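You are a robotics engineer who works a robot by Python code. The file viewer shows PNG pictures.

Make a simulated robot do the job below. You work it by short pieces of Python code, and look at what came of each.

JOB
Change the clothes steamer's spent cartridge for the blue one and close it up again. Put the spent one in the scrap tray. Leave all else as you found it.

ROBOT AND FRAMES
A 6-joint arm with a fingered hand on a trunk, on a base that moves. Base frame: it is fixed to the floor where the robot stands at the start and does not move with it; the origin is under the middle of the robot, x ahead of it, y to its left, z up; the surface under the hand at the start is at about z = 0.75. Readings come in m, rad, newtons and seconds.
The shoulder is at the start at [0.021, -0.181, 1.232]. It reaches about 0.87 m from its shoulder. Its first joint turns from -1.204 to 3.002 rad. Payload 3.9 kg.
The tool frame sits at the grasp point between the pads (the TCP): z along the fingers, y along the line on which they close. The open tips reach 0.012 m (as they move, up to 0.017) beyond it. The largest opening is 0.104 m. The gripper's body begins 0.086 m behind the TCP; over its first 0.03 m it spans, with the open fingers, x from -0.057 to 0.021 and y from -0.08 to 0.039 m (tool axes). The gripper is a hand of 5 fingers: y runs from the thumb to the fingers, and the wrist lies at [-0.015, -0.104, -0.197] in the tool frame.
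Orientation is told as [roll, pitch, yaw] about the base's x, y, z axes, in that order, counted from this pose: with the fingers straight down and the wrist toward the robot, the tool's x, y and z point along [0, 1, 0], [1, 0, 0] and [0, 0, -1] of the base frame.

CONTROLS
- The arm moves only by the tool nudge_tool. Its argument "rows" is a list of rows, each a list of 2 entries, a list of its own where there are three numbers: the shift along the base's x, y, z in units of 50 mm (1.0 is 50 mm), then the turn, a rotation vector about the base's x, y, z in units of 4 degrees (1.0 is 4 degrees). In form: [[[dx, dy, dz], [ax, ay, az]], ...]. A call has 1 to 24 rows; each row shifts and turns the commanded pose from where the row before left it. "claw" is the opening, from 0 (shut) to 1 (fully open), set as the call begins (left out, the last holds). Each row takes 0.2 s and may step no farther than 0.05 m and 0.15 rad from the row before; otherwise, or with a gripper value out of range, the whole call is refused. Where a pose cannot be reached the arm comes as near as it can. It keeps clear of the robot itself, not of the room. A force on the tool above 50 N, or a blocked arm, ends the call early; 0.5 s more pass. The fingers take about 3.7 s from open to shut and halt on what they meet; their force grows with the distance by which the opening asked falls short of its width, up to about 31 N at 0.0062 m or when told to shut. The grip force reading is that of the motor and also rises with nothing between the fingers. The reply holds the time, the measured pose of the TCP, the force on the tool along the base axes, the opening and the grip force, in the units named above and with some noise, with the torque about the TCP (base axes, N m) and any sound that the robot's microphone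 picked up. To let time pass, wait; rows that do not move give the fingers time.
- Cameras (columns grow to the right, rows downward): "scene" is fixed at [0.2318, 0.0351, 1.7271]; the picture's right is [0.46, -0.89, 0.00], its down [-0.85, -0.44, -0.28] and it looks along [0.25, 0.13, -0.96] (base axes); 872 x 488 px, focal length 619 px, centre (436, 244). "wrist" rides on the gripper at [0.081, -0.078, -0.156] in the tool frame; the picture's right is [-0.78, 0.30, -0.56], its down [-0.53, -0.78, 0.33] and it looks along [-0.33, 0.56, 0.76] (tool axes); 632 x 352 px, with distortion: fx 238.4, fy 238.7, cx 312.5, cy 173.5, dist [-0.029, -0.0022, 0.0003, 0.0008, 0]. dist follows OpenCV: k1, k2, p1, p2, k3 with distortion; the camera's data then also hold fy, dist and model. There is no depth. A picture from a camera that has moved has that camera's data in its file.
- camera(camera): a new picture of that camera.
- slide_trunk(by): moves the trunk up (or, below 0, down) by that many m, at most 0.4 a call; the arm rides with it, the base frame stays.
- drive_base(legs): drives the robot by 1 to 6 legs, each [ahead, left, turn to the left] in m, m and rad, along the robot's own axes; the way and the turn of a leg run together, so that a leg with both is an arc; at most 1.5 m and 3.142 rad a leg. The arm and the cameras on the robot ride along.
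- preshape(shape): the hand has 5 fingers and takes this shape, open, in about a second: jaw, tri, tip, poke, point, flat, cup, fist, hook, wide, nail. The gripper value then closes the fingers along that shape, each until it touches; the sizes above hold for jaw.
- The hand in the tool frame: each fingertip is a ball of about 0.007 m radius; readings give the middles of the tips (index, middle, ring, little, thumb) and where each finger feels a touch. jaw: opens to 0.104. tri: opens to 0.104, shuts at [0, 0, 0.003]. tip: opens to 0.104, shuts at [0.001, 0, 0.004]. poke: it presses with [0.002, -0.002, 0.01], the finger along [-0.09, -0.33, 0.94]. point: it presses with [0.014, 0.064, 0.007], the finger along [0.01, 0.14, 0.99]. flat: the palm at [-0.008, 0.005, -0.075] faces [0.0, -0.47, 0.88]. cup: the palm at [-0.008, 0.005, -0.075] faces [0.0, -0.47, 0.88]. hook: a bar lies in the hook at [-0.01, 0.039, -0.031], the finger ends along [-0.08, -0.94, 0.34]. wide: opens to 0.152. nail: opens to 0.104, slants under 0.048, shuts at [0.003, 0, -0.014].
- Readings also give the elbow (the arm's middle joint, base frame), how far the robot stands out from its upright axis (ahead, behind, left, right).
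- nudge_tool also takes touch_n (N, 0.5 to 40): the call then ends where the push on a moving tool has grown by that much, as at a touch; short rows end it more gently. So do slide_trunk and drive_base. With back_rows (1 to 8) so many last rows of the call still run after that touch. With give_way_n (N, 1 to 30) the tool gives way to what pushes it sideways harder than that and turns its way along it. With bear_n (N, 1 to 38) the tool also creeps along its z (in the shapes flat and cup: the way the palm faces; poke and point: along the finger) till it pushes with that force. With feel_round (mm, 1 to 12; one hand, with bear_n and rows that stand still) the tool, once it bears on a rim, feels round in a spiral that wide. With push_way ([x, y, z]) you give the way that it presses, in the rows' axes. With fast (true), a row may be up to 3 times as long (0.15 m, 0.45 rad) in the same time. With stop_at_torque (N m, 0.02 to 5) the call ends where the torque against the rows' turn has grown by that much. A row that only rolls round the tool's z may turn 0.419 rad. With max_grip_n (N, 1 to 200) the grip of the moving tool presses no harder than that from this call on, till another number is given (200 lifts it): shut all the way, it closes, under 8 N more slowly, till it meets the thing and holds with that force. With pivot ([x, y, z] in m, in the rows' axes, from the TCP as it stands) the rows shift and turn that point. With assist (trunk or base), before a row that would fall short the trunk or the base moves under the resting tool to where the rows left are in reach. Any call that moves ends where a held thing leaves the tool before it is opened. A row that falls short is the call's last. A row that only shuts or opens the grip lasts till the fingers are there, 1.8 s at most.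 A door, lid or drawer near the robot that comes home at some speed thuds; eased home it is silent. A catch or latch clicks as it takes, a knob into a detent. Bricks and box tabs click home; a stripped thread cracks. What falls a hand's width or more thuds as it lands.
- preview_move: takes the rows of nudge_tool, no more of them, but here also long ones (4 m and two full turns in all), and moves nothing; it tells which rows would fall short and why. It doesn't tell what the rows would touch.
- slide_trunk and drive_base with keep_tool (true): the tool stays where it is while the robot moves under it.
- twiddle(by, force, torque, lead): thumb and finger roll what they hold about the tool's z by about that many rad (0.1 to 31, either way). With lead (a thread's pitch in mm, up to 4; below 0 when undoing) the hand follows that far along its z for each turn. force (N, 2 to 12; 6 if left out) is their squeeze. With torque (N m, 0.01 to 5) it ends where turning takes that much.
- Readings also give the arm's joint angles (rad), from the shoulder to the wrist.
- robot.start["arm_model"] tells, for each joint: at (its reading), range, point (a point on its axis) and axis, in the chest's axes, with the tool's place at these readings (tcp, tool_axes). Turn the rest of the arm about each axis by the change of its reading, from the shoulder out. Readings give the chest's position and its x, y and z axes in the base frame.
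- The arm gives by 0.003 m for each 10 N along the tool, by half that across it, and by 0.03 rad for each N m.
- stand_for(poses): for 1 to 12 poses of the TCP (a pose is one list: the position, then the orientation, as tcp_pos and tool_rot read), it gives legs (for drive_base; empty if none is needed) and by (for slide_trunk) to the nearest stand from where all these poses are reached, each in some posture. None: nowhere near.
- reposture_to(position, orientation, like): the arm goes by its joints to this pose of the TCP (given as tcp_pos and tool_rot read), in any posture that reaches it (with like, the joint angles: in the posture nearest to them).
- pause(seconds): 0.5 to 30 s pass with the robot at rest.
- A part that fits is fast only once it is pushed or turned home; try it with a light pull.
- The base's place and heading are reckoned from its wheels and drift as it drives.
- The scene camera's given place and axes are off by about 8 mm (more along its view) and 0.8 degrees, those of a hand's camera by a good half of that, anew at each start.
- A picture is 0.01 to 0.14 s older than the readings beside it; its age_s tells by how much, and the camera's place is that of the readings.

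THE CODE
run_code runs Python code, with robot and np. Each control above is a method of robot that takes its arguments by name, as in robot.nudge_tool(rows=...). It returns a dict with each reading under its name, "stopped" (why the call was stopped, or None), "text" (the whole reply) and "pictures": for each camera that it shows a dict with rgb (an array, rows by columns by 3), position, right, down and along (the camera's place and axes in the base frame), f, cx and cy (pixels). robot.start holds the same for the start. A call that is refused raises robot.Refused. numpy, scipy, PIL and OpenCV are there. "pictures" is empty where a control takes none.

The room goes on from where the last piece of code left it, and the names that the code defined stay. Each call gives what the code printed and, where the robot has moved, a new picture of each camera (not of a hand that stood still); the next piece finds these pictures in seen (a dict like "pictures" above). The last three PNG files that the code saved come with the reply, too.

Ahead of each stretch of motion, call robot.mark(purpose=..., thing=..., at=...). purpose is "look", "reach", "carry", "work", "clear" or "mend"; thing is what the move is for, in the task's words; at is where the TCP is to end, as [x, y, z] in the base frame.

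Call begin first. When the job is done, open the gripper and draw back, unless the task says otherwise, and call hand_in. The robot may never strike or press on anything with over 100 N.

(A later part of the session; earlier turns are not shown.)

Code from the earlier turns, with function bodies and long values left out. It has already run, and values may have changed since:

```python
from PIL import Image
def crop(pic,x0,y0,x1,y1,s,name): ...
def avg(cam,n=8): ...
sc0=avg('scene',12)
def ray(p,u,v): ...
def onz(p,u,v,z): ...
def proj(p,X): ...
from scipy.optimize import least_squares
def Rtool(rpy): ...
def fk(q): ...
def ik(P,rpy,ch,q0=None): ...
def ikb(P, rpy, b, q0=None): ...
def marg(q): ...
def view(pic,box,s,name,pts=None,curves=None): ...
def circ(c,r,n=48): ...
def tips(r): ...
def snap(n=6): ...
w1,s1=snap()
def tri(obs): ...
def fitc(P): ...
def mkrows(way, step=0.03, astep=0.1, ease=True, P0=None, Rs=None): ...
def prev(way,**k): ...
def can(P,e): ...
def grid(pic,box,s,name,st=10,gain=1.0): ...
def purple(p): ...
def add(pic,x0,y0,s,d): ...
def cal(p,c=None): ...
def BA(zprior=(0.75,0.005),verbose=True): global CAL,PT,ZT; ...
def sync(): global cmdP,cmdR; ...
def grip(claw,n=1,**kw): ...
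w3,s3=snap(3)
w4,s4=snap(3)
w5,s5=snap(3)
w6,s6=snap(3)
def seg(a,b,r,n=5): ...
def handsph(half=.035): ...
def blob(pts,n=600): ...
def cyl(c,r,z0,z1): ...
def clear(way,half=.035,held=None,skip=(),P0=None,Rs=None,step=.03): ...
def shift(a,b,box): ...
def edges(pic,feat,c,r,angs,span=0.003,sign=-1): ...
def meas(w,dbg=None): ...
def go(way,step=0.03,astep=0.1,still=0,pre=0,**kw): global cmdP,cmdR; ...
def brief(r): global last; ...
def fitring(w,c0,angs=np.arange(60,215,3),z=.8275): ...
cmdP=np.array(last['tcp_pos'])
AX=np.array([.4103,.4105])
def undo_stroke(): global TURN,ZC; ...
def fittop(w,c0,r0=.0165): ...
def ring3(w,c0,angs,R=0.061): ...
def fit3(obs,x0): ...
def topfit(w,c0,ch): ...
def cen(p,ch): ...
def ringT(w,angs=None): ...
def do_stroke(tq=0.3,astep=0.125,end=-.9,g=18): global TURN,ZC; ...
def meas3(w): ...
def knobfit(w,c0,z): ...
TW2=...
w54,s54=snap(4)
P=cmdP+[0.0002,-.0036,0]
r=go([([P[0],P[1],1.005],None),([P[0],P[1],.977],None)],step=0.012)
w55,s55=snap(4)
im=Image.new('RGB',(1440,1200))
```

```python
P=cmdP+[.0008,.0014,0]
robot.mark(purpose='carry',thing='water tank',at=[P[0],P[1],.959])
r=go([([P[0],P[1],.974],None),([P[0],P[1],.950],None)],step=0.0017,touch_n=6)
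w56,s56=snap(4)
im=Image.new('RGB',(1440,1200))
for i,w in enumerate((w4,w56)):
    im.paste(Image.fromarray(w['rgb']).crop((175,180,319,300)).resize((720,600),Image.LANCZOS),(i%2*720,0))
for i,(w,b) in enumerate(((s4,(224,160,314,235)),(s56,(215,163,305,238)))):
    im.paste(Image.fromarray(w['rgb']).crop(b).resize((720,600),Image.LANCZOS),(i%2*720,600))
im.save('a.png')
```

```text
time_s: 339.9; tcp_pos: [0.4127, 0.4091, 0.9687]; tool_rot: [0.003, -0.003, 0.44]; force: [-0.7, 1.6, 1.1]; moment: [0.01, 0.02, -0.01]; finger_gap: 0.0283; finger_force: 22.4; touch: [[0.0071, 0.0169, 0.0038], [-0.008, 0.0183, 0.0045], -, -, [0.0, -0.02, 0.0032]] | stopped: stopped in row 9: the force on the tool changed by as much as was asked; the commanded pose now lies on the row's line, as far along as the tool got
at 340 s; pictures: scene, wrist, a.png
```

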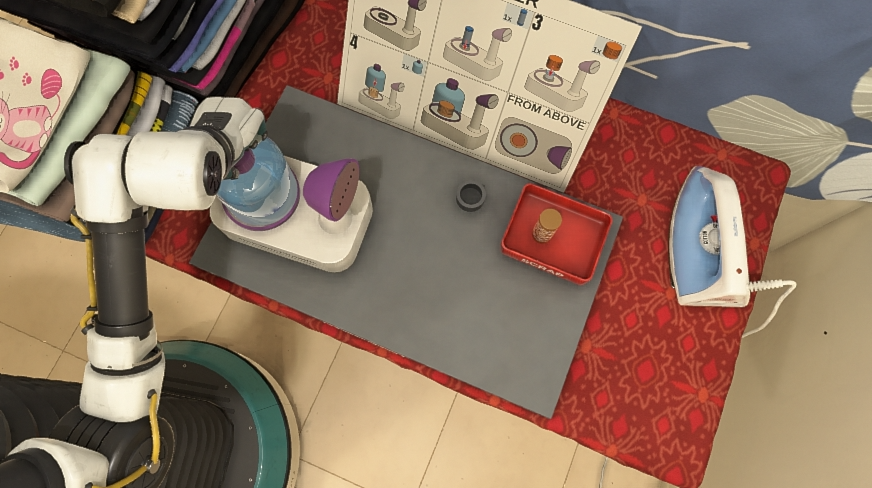

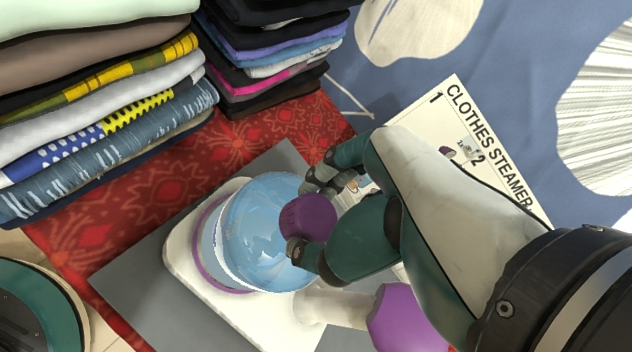

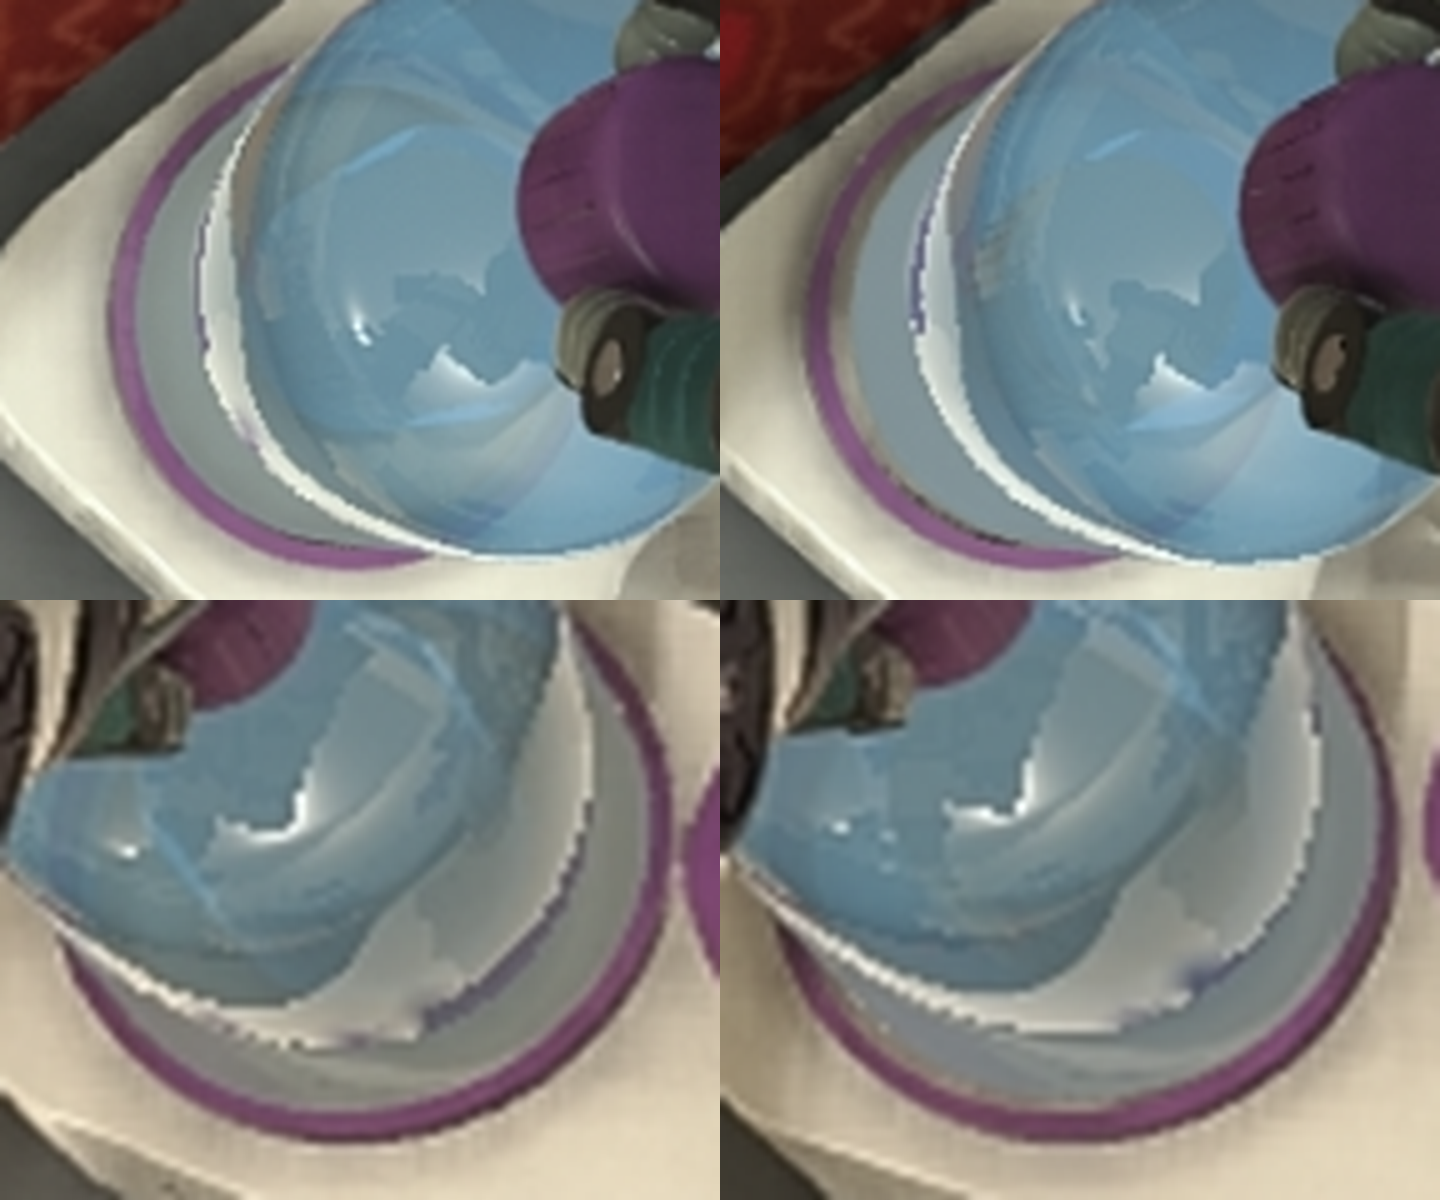

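```python
P=cmdP+[-.0016,.0022,0]
robot.mark(purpose='carry',thing='water tank',at=[P[0],P[1],.959])
r=go([([P[0],P[1],P[2]+.0015],None),([P[0],P[1],.950],None)],step=0.0014,touch_n=5)
w57,s57=snap(4)
im=Image.new('RGB',(1440,1200))
for i,w in enumerate((w4,w57)):
    im.paste(Image.fromarray(w['rgb']).crop((175,180,319,300)).resize((720,600),Image.LANCZOS),(i%2*720,0))
for i,(w,b) in enumerate(((s4,(224,160,314,235)),(s57,(215,163,305,238)))):
    im.paste(Image.fromarray(w['rgb']).crop(b).resize((720,600),Image.LANCZOS),(i%2*720,600))
im.save('a.png')
```

```text
time_s: 342.7; tcp_pos: [0.4107, 0.4114, 0.969]; tool_rot: [0.002, -0.003, 0.44]; force: [-0.3, 1.0, 0.3]; moment: [-0.01, -0.05, 0.03]; finger_gap: 0.0283; finger_force: 21.4; touch: [[0.0071, 0.0162, 0.0042], [-0.0081, 0.018, 0.0043], -, -, [-0.0012, -0.0208, 0.003]] | stopped: stopped in row 12: the force on the tool changed by as much as was asked; the commanded pose now lies on the row's line, as far along as the tool got
at 343 s; pictures: scene, wrist, a.png
```

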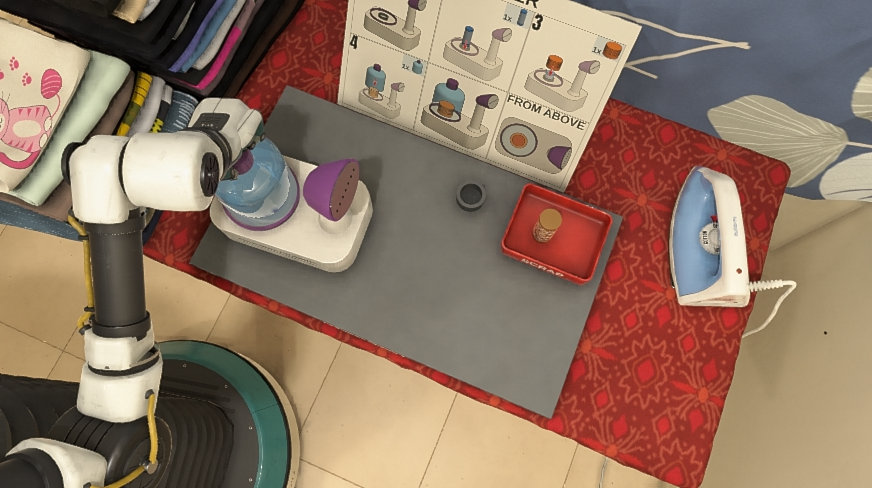

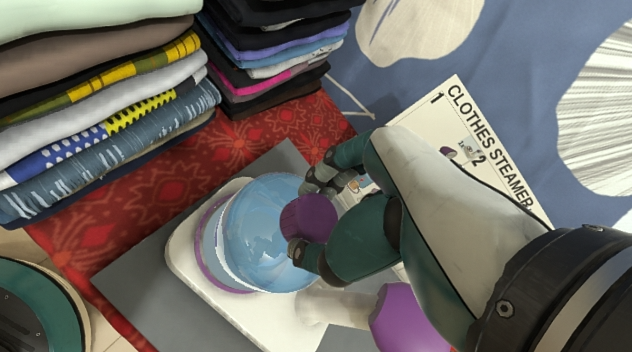

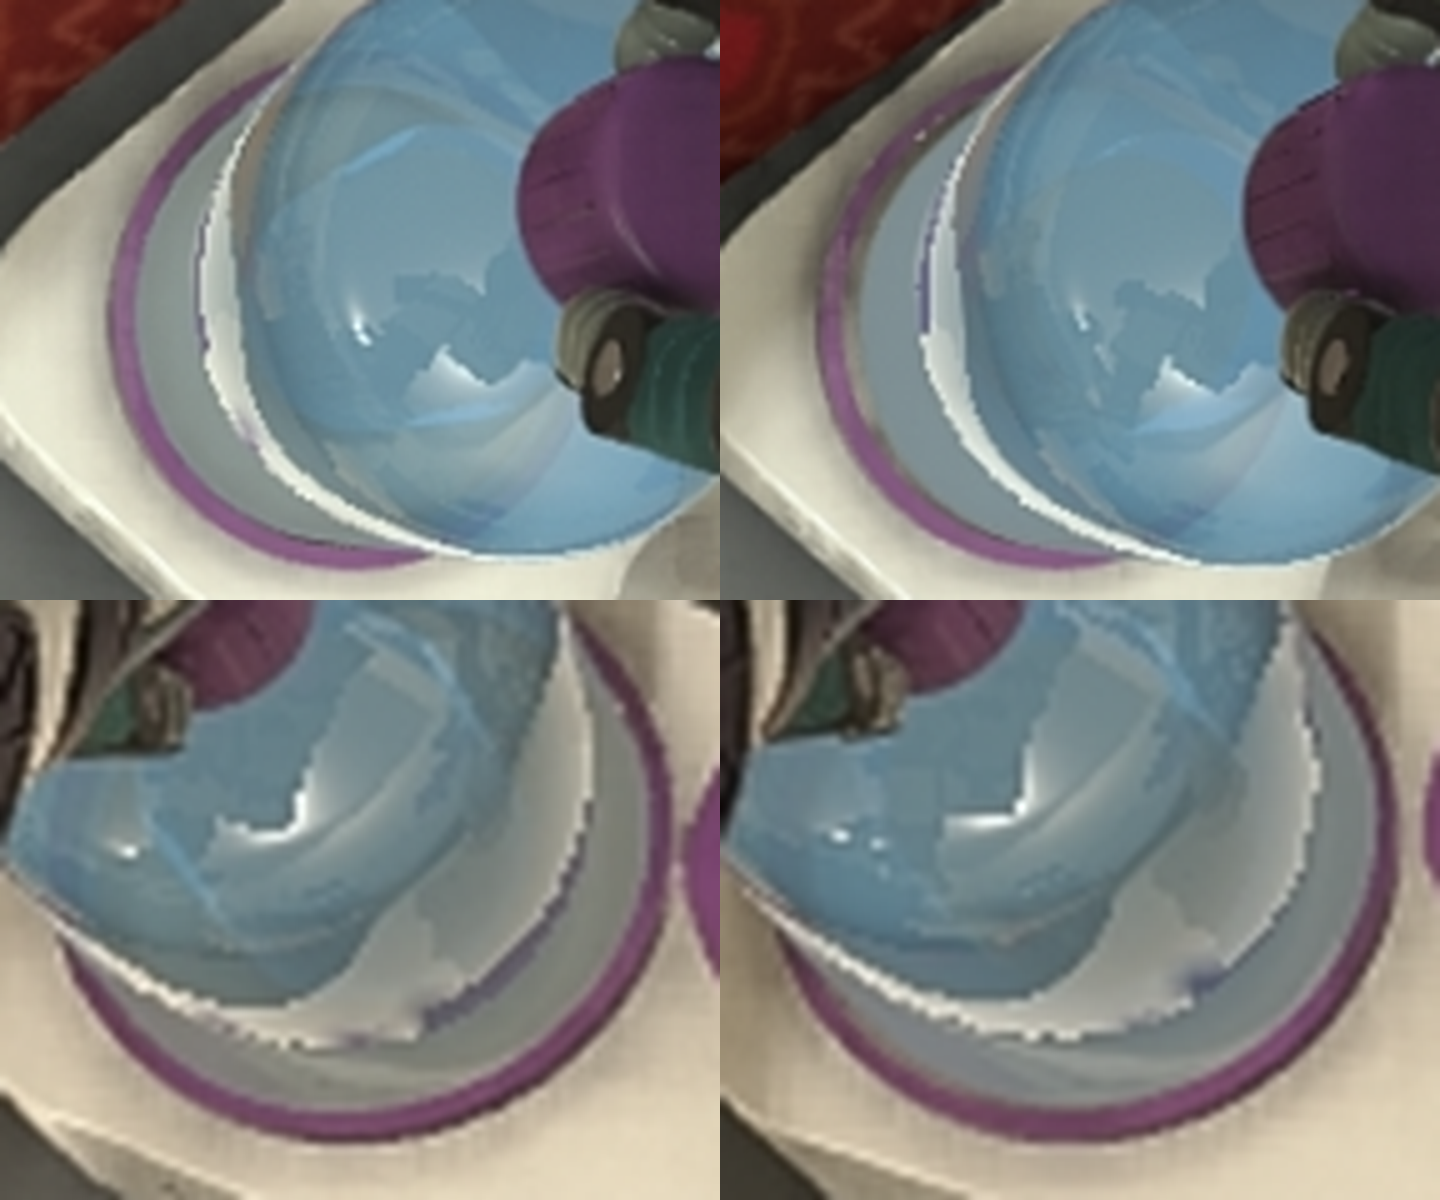

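```python
P=cmdP.copy()
robot.mark(purpose='mend',thing='water tank',at=[P[0],P[1]+.001,.973])
r=go([(P+[0,0,.005],None),(P+[-.0004,.001,.006],None)],step=0.003,still=2)
w58,s58=snap(6)
def tankoff(w,s,c0,zb):
    out=[]
    for p_,angs,angr in ((w,np.arange(105,190,3),np.arange(95,195,3)),(s,np.arange(185,300,3),np.arange(170,315,3))):
        p=cal(p_); a=p_['rgb'].astype(float); sm=a.sum(2)+1
        c=np.array([*c0,.823])
        for span in (.004,.003):
            er=edges(p,a[...,1],c,.0605,np.radians(angr),span,sign=1); Pr=np.array([onz(p,*e,.823) for e in er])
            c[:2]=least_squares(lambda x:np.linalg.norm(Pr[:,:2]-x,axis=1)-.061,c[:2],loss='soft_l1',f_scale=.0003).x
        t=np.array([c[0],c[1],zb])
        for span in (.004,.003):
            E=edges(p,(a[...,1]+a[...,2]-2*a[...,0])/sm,t,.054,np.radians(angs),span); Pt=np.array([onz(p,*e,zb) for e in E])
            s_=least_squares(lambda x:np.linalg.norm(Pt[:,:2]-x,axis=1)-.054,t[:2],loss='soft_l1',f_scale=.0003); t[:2]=s_.x
        out.append(((t-c)[:2]*1000).round(1))
    return out
for n,w,s,c0 in (('w5',w5,s5,[.421,.404]),('w55',w55,s55,[.411,.412]),('w56',w56,s56,[.411,.412]),('w57',w57,s57,[.411,.412]),('w58',w58,s58,[.411,.412])):
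    print(n,w['r']['tcp_pos'],tankoff(w,s,c0,w['r']['tcp_pos'][2]-.142))
im=Image.new('RGB',(1440,1200))
for i,w in enumerate((w5,w58)):
    im.paste(Image.fromarray(w['rgb']).crop((175,180,319,300)).resize((720,600),Image.LANCZOS),(i%2*720,0))
for i,(w,b) in enumerate(((s5,(224,160,314,235)),(s58,(215,163,305,238)))):
    im.paste(Image.fromarray(w['rgb']).crop(b).resize((720,600),Image.LANCZOS),(i%2*720,600))
im.save('a.png')
```

```text
time_s: 343.9; tcp_pos: [0.4111, 0.4118, 0.9743]; tool_rot: [0.002, -0.003, 0.44]; force: [-0.2, 0.1, -2.8]; mean force: [-0.29, 0.18, -1.66]; moment: [0.01, 0.0, 0.01]; finger_gap: 0.0283; finger_force: 22.6; touch: [[0.0074, 0.0169, 0.0033], [-0.0081, 0.0181, 0.0035], -, -, [-0.0008, -0.02, 0.0035]] | stopped: None
w5 [0.4192, 0.4035, 0.9786] [array([ 0.3, -0.1]), array([ 1.4, -0.5])]
w55 [0.4121, 0.407, 0.975] [array([-0.3, -1.6]), array([-2.1, -3.3])]
w56 [0.4127, 0.4091, 0.9687] [array([ 1.2, -1.1]), array([-0.1, -2.1])]
w57 [0.4107, 0.4114, 0.969] [array([-0.2, -1.5]), array([-0.2, -2.3])]
w58 [0.4111, 0.4118, 0.9743] [array([-1.4,  1.5]), array([-3.5, -0.3])]
at 344 s; pictures: scene, wrist, a.png
```

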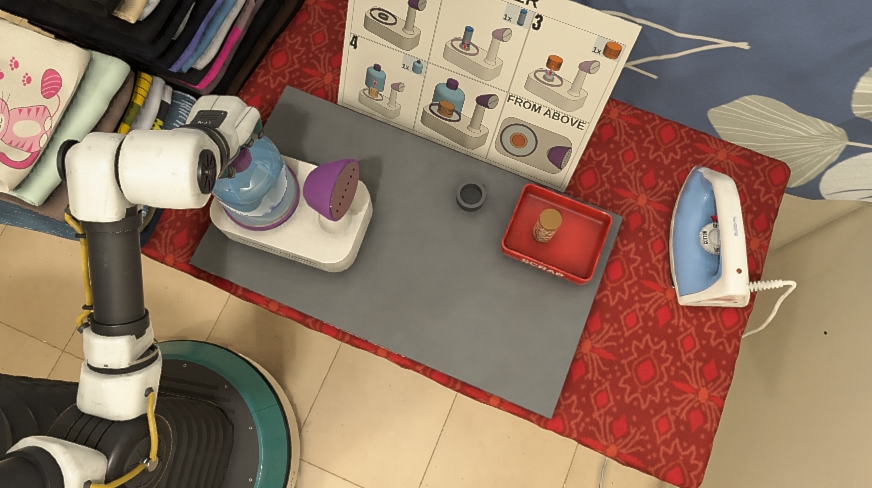

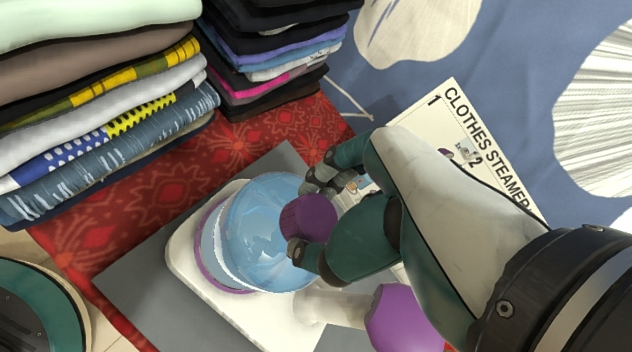

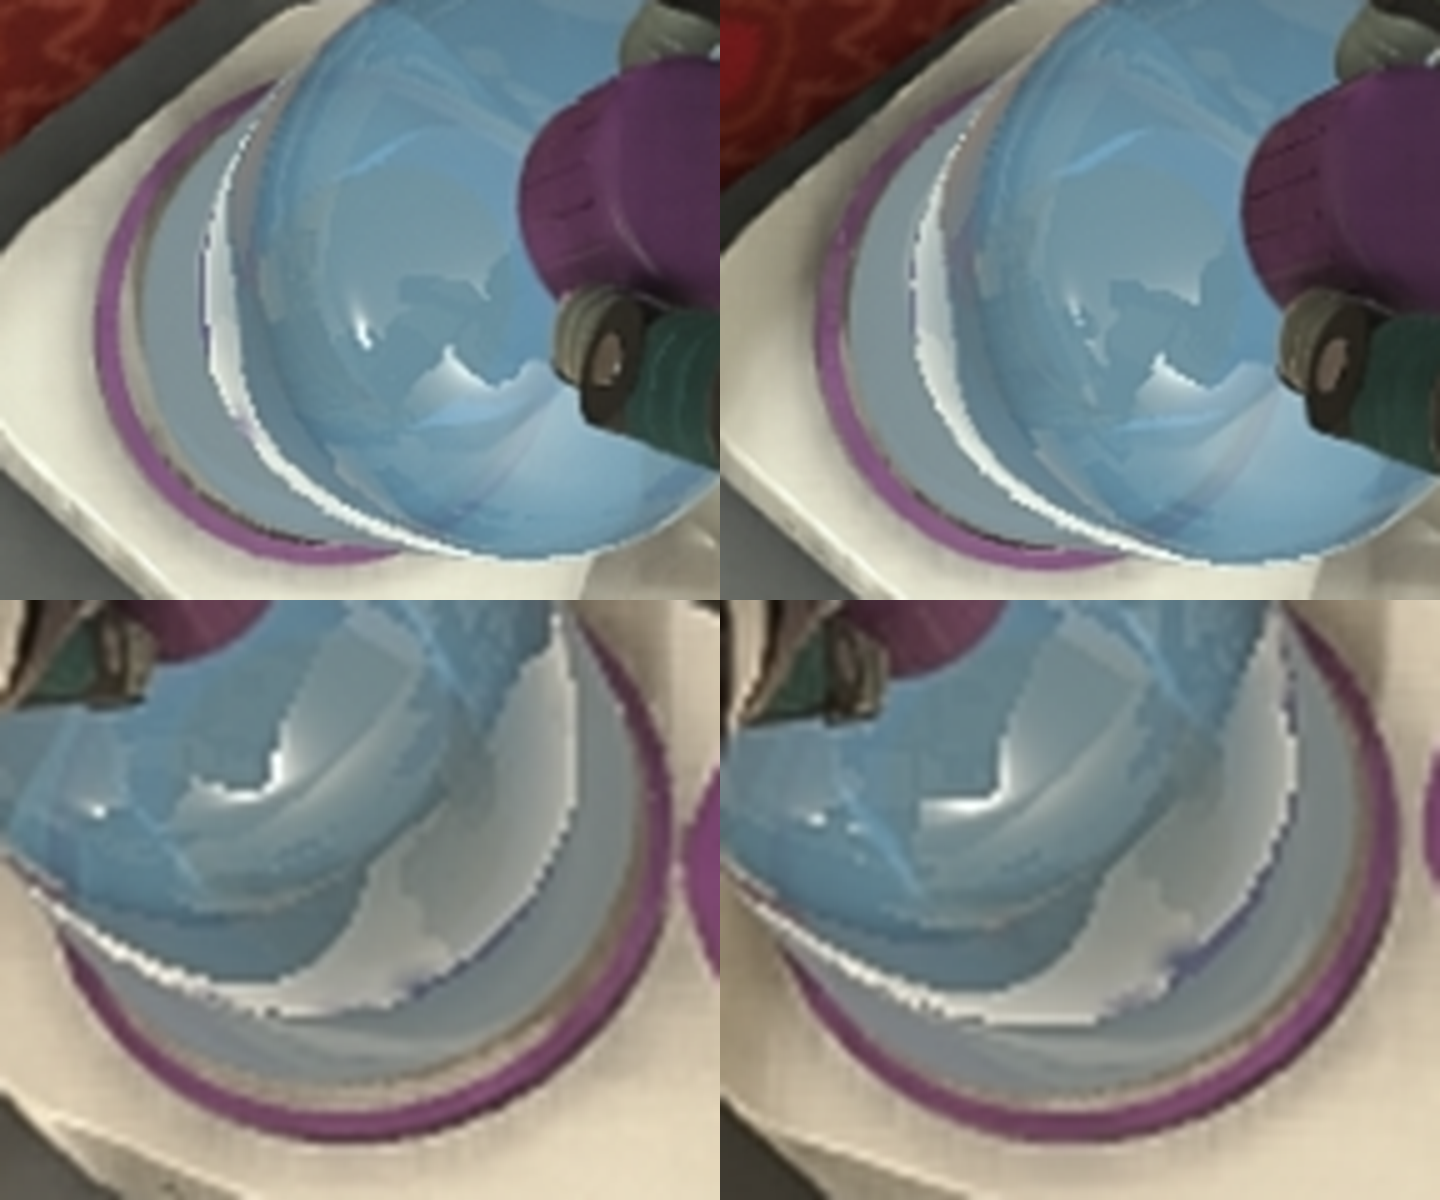

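```python
P=cmdP+[.0011,-.001,0]
robot.mark(purpose='carry',thing='water tank',at=[P[0],P[1],.959])
r=go([([P[0],P[1],P[2]-.0015],None),([P[0],P[1],.951],None)],step=0.0014,touch_n=4.5)
w59,s59=snap(5)
print(tankoff(w59,s59,[.411,.412],r['tcp_pos'][2]-.142))
im=Image.new('RGB',(1440,1200))
for i,w in enumerate((w4,w59)):
    im.paste(Image.fromarray(w['rgb']).crop((175,180,319,300)).resize((720,600),Image.LANCZOS),(i%2*720,0))
for i,(w,b) in enumerate(((s4,(224,160,314,235)),(s59,(215,163,305,238)))):
    im.paste(Image.fromarray(w['rgb']).crop(b).resize((720,600),Image.LANCZOS),(i%2*720,600))
im.save('a.png')
```

```text
time_s: 347.4; tcp_pos: [0.4127, 0.4116, 0.9605]; tool_rot: [0.002, -0.003, 0.44]; force: [0.6, -0.2, -0.3]; moment: [0.01, 0.02, 0.03]; finger_gap: 0.0283; finger_force: 22.0; touch: [[0.0073, 0.0172, 0.0033], [-0.0079, 0.0182, 0.004], -, -, [0.0016, -0.0197, 0.003]] | stopped: stopped in row 15: the force on the tool changed by as much as was asked; the commanded pose now lies on the row's line, as far along as the tool got
[array([0. , 1.2]), array([0.3, 1.2])]
at 347 s; pictures: scene, wrist, a.png
```

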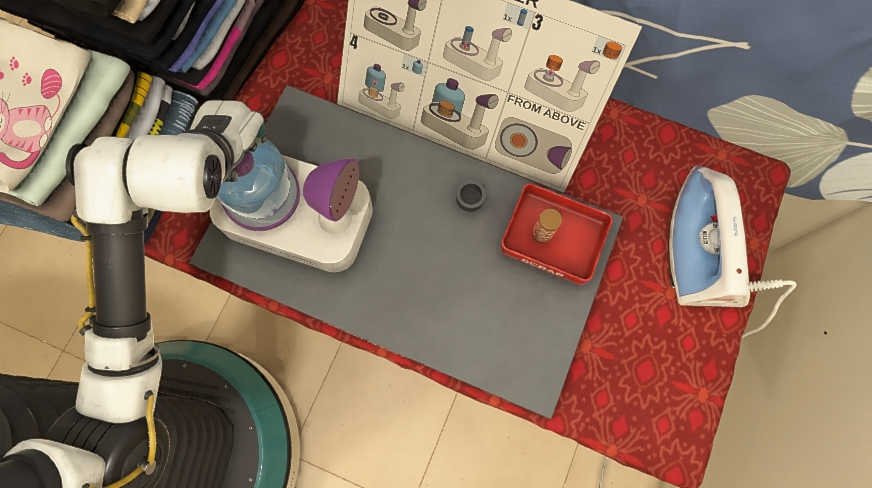

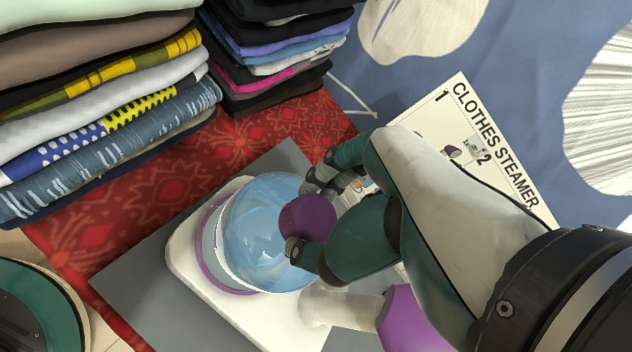

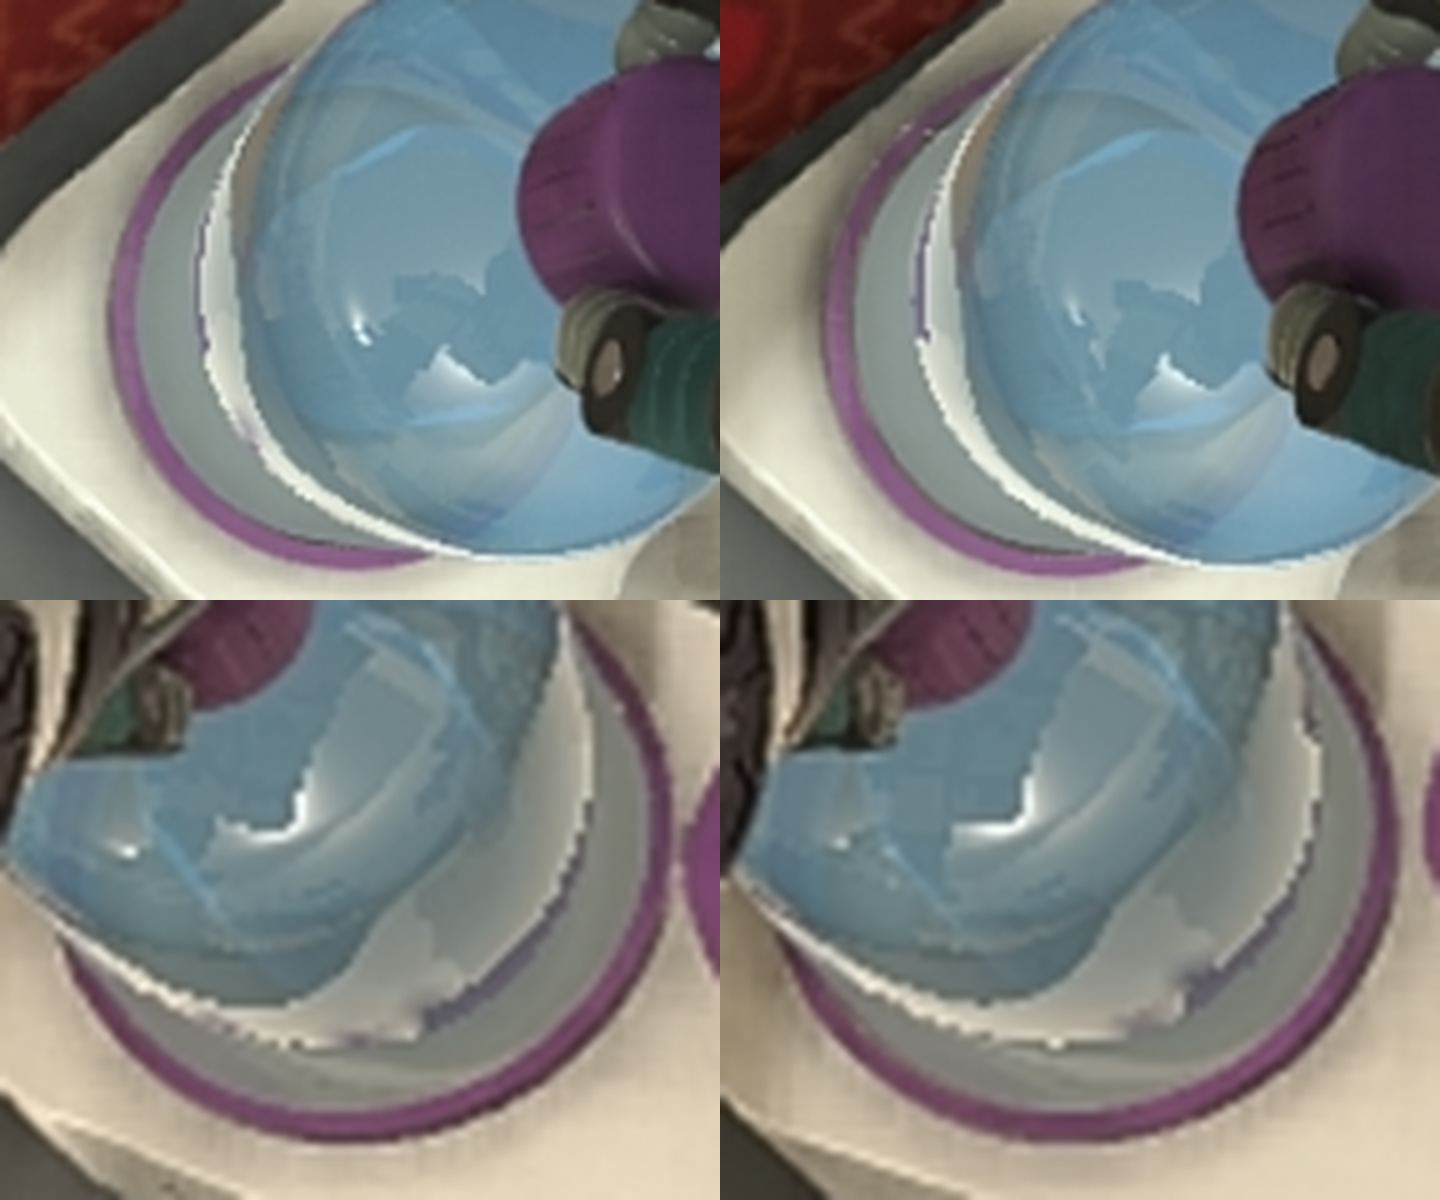

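```python
robot.mark(purpose='work',thing='water tank',at=[cmdP[0],cmdP[1],.958])
r=go([(cmdP+[0,0,-.013],None)],step=0.0014,touch_n=15)
print(r['text'])
w60,s60=snap(5)
for n,w,c0 in (('w3',w3,[.421,.403]),('w4',w4,[.421,.403]),('w59',w59,AX),('w60',w60,AX)):
    k=knobfit(w,c0,.968)[0]; c=fitring(w,c0,np.arange(95,195,3))[0]; c3=ring3(w,c0,np.arange(95,195,3),R=.0597); print(n,w['r']['tcp_pos'],k,c,c3,k-c[:2])
print(shift(s59,s60,(228,160,285,212)),shift(w59,w60,(190,200,206,280)),shift(w59,w60,(225,180,290,285)))
```

```text
time_s: 349.9; tcp_pos: [0.4123, 0.4115, 0.9602]; tool_rot: [0.001, -0.008, 0.433]; force: [-0.9, 0.3, 2.8]; moment: [-0.03, 0.06, -0.09]; finger_gap: 0.0283; finger_force: 22.7; touch: [[0.0067, 0.0154, 0.0035], [-0.0077, 0.0172, 0.0048], -, -, [-0.0007, -0.0198, 0.0033]] | stopped: stopped in row 10: the force on the tool changed by as much as was asked; the commanded pose now lies on the row's line, as far along as the tool got
time_s: 349.9
tcp_pos: [0.4123, 0.4115, 0.9602]
tool_rot: [0.001, -0.008, 0.433]
force: [-0.9, 0.3, 2.8]
moment: [-0.03, 0.06, -0.09]
finger_gap: 0.0283
finger_force: 22.7
shape: tri
fingertips: [[0.0091, 0.0201, 0.0039], [-0.0077, 0.0218, 0.0044], [-0.0259, -0.0053, -0.0656], [-0.0369, -0.0055, -0.0715], [0.0001, -0.0252, 0.0028]]
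touch: [[0.0067, 0.0154, 0.0035], [-0.0077, 0.0172, 0.0048], -, -, [-0.0007, -0.0198, 0.0033]]
joint angles: [0.18, 0.216, 0.0, 1.934, 0.281, -1.45, -0.049]
elbow: [0.0387, 0.3187, 1.03]
joints allow a turn about the tool's z of: [2.094, -1.571]
trunk travel left (down, up): [-0.446, 0.011]
robot x, y, heading: [-0.1283, 0.5303, 0.292]
stands out: [0.543, 0.284, 0.284, 0.338]
chest position: [-0.1562, 0.5207, 1.3413]
chest axes: [[0.9586, 0.2847, -0.0007], [-0.2847, 0.9586, 0.0021], [0.0013, -0.0018, 1.0]]
stopped in row 10: the force on the tool changed by as much as was asked; the commanded pose now lies on the row's line, as far along as the tool got
w3 [0.4202, 0.4038, 0.959] [0.4203 0.4037] [0.4205 0.4041 0.0591] [0.4216 0.4035 0.8246] [-0.0001 -0.0004]
w4 [0.4203, 0.4039, 0.9593] [0.4202 0.4043] [0.42   0.4045 0.0586] [0.4218 0.4035 0.8226] [ 0.0003 -0.0001]
w59 [0.4127, 0.4116, 0.9605] [0.4122 0.4098] [0.4102 0.4104 0.0591] [0.4113 0.4099 0.8243] [ 0.002  -0.0006]
w60 [0.4123, 0.4115, 0.9602] [0.4111 0.4099] [0.4083 0.4111 0.059 ] [0.4095 0.4105 0.8242] [ 0.0028 -0.0012]
[0.2686 0.4011] [-0.1826  0.2543] [0.5263 0.5732]
at 350 s; pictures: scene, wrist
```

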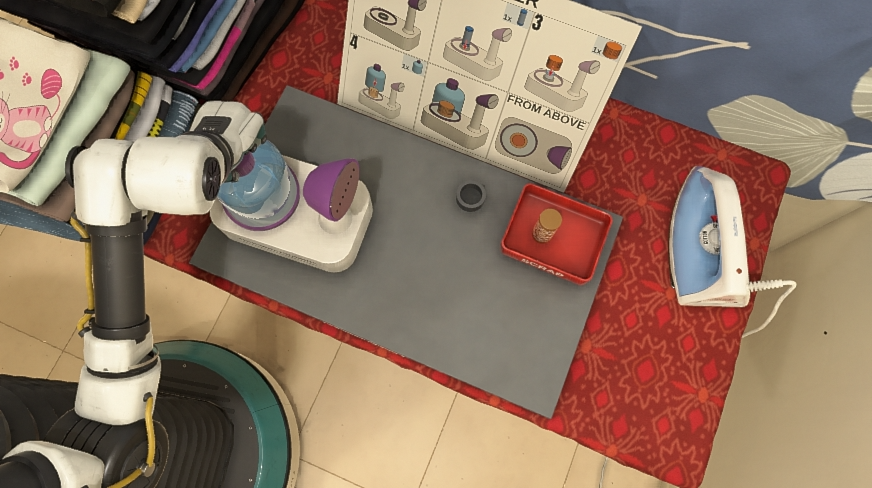

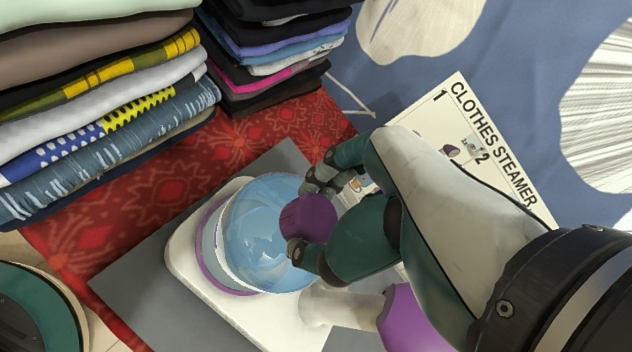

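```python
WAY=[([.408,.41,1.0],[0,0,.43]),([.30,.36,1.05],[0,0,.35])]
prev(WAY)
robot.mark(purpose='clear',thing='water tank',at=[.30,.36,1.05])
r=grip(0.55)
r=go(WAY,step=0.022,claw=0.9)
w61,s61=snap(10)
def sfit(s,c0):
    p=cal(s); a=s['rgb'].astype(float); sm=a.sum(2)+1; f=(a[...,0]-a[...,1])/sm; c=np.array(c0)
    for span in (.006,.003,.003):
        E=edges(p,f,[c[0],c[1],.968],.019,np.radians(np.arange(-20,150,4)),span); P=np.array([onz(p,*e,.968) for e in E])
        c=least_squares(lambda x:np.linalg.norm(P[:,:2]-x,axis=1)-.0188,c,loss='soft_l1',f_scale=.0003).x
    q=np.array([*c0,.823])
    for span in (.005,.003,.003):
        er=edges(p,a[...,1],q,.0605,np.radians(np.arange(165,330,3)),span,sign=1); Pr=np.array([onz(p,*e,.823) for e in er])
        q[:2]=least_squares(lambda x:np.linalg.norm(Pr[:,:2]-x,axis=1)-.061,q[:2],loss='soft_l1',f_scale=.0003).x
    return c,q[:2],c-q[:2]
print(sfit(sc0,[.421,.404]),sfit(s61,[.411,.412]),sep='\n')
def wfit(w,c0):
    p=cal(w); a=w['rgb'].astype(float); sm=a.sum(2)+1; f=(a[...,0]+a[...,2]-2*a[...,1])/sm-np.abs(a[...,0]-a[...,2])/sm; c=np.array(c0)
    az=np.arctan2(*(c-p['position'][:2])[::-1])
    for span in (.006,.003,.003):
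        E=edges(p,f,[c[0],c[1],.968],.019,az+np.radians(np.arange(-85,85,4)),span); P=np.array([onz(p,*e,.968) for e in E])
        c=least_squares(lambda x:np.linalg.norm(P[:,:2]-x,axis=1)-.0188,c,loss='soft_l1',f_scale=.0003).x
    q=np.array([*c0,.820])
    for span in (.005,.003,.003):
        er=edges(p,a[...,1],q,.0605,az+np.radians(np.arange(105,255,3)),span,sign=1); Pr=np.array([onz(p,*e,.820) for e in er])
        q[:2]=least_squares(lambda x:np.linalg.norm(Pr[:,:2]-x,axis=1)-.061,q[:2],loss='soft_l1',f_scale=.0003).x
    return c,q[:2],c-q[:2]
print(wfit(w1,[.421,.404]),wfit(w61,[.411,.411]),sep='\n')
im=Image.new('RGB',(1440,720))
for i,s in enumerate((sc0,s61)): im.paste(Image.fromarray(s['rgb']).crop((200,110,380,290)).resize((720,720),Image.LANCZOS),(i*720,0))
im.save('a.png'); view(w61,(140,40,420,300),4,'b.png')
Image.fromarray(np.clip(np.abs(s61['rgb'].astype(int)-sc0['rgb'])*3,0,255).astype(np.uint8)).save('c.png')
```

```text
every row is in reach
fingertips at the last pose, as now bent (base frame): [[0.315, 0.375, 1.044], [0.323, 0.36, 1.044], [0.304, 0.335, 1.114], [0.307, 0.323, 1.119], [0.276, 0.351, 1.045]]
time_s: 352.2; tcp_pos: [0.4125, 0.4113, 0.9604]; tool_rot: [0.001, -0.008, 0.438]; force: [0.6, 0.4, 0.5]; mean force: [-0.21, 0.04, 0.18]; moment: [-0.03, -0.01, -0.01]; finger_gap: 0.0571; finger_force: 0.2 | stopped: None
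time_s: 355.1; tcp_pos: [0.3, 0.3593, 1.0476]; tool_rot: [-0.006, 0.004, 0.358]; force: [1.1, -0.5, -0.7]; moment: [-0.01, 0.02, 0.06]; finger_gap: 0.0937; finger_force: 0.0 | stopped: None
(array([0.4213, 0.4037]), array([0.4215, 0.4061]), array([-0.0002, -0.0023]))
(array([0.4117, 0.4116]), array([0.4112, 0.4153]), array([ 0.0004, -0.0036]))
(array([0.4249, 0.4036]), array([0.4242, 0.4042]), array([ 0.0007, -0.0006]))
(array([0.4131, 0.4107]), array([0.4134, 0.4121]), array([-0.0003, -0.0014]))
at 355 s; pictures: scene, wrist, a.png, b.png, c.png
```

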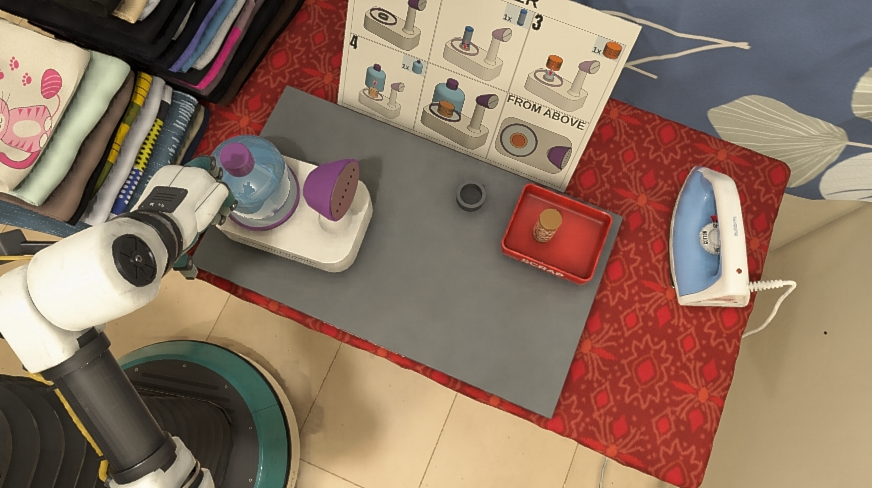

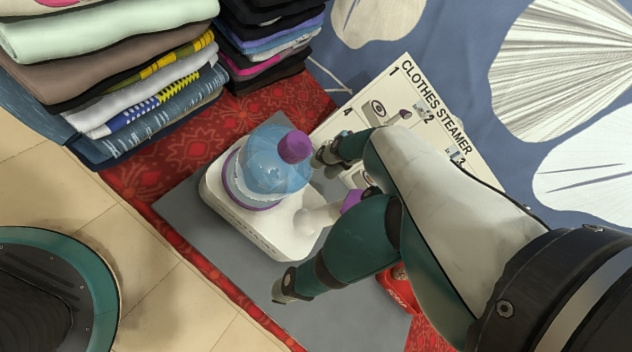

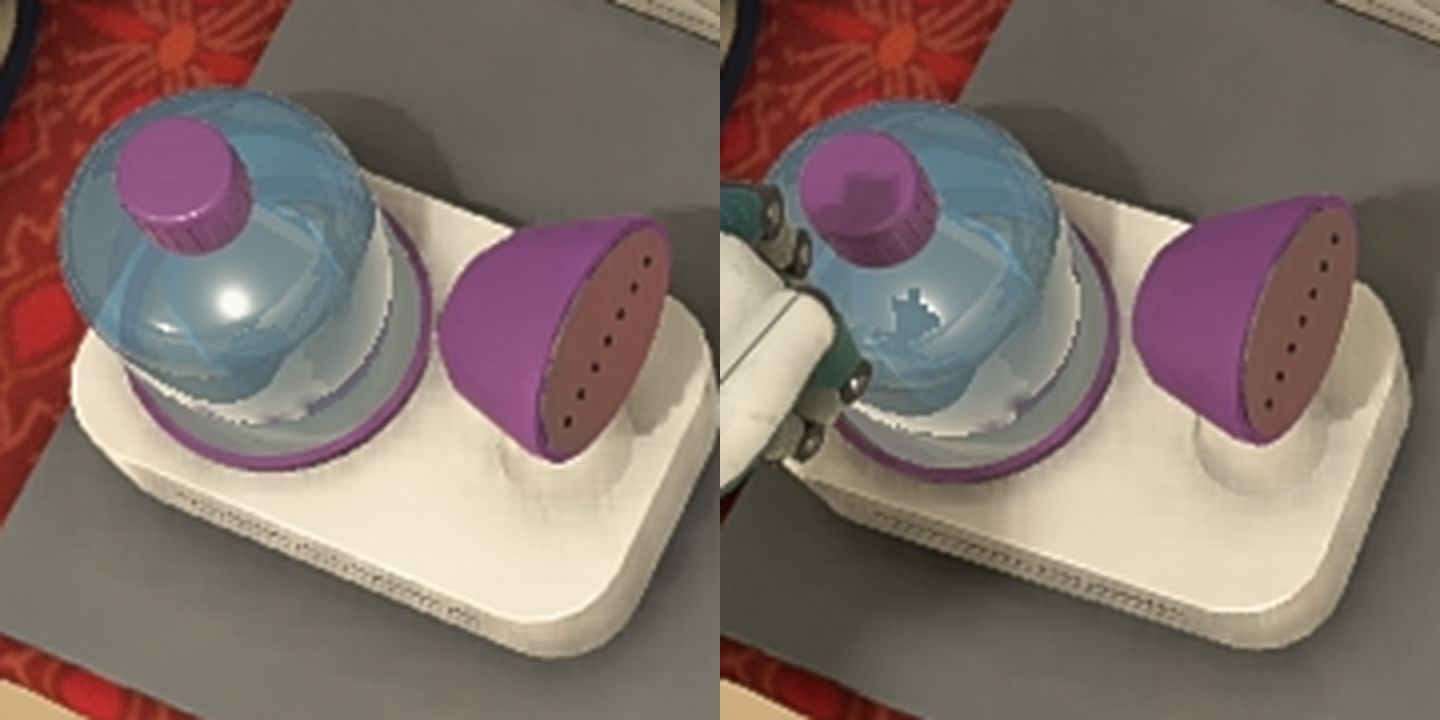

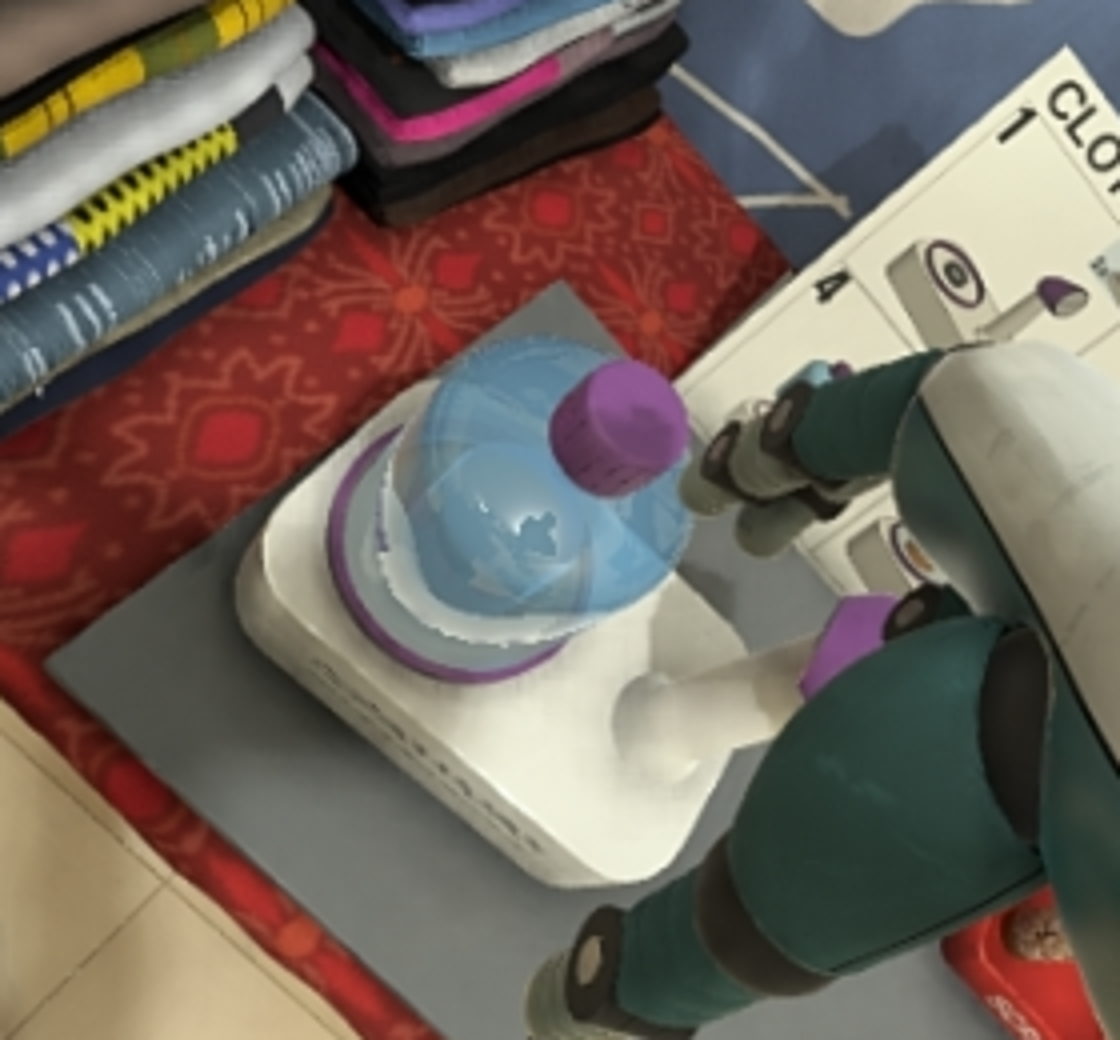

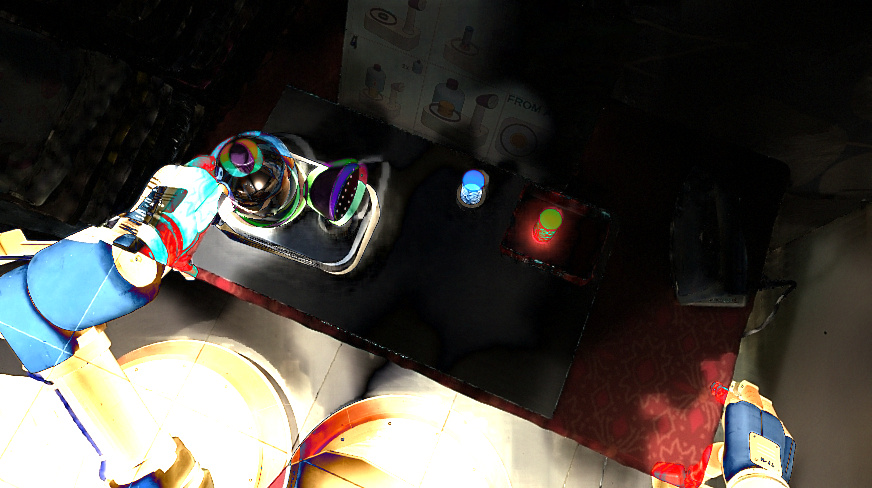

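Request:
hand_in()

```text
Handed in.
```

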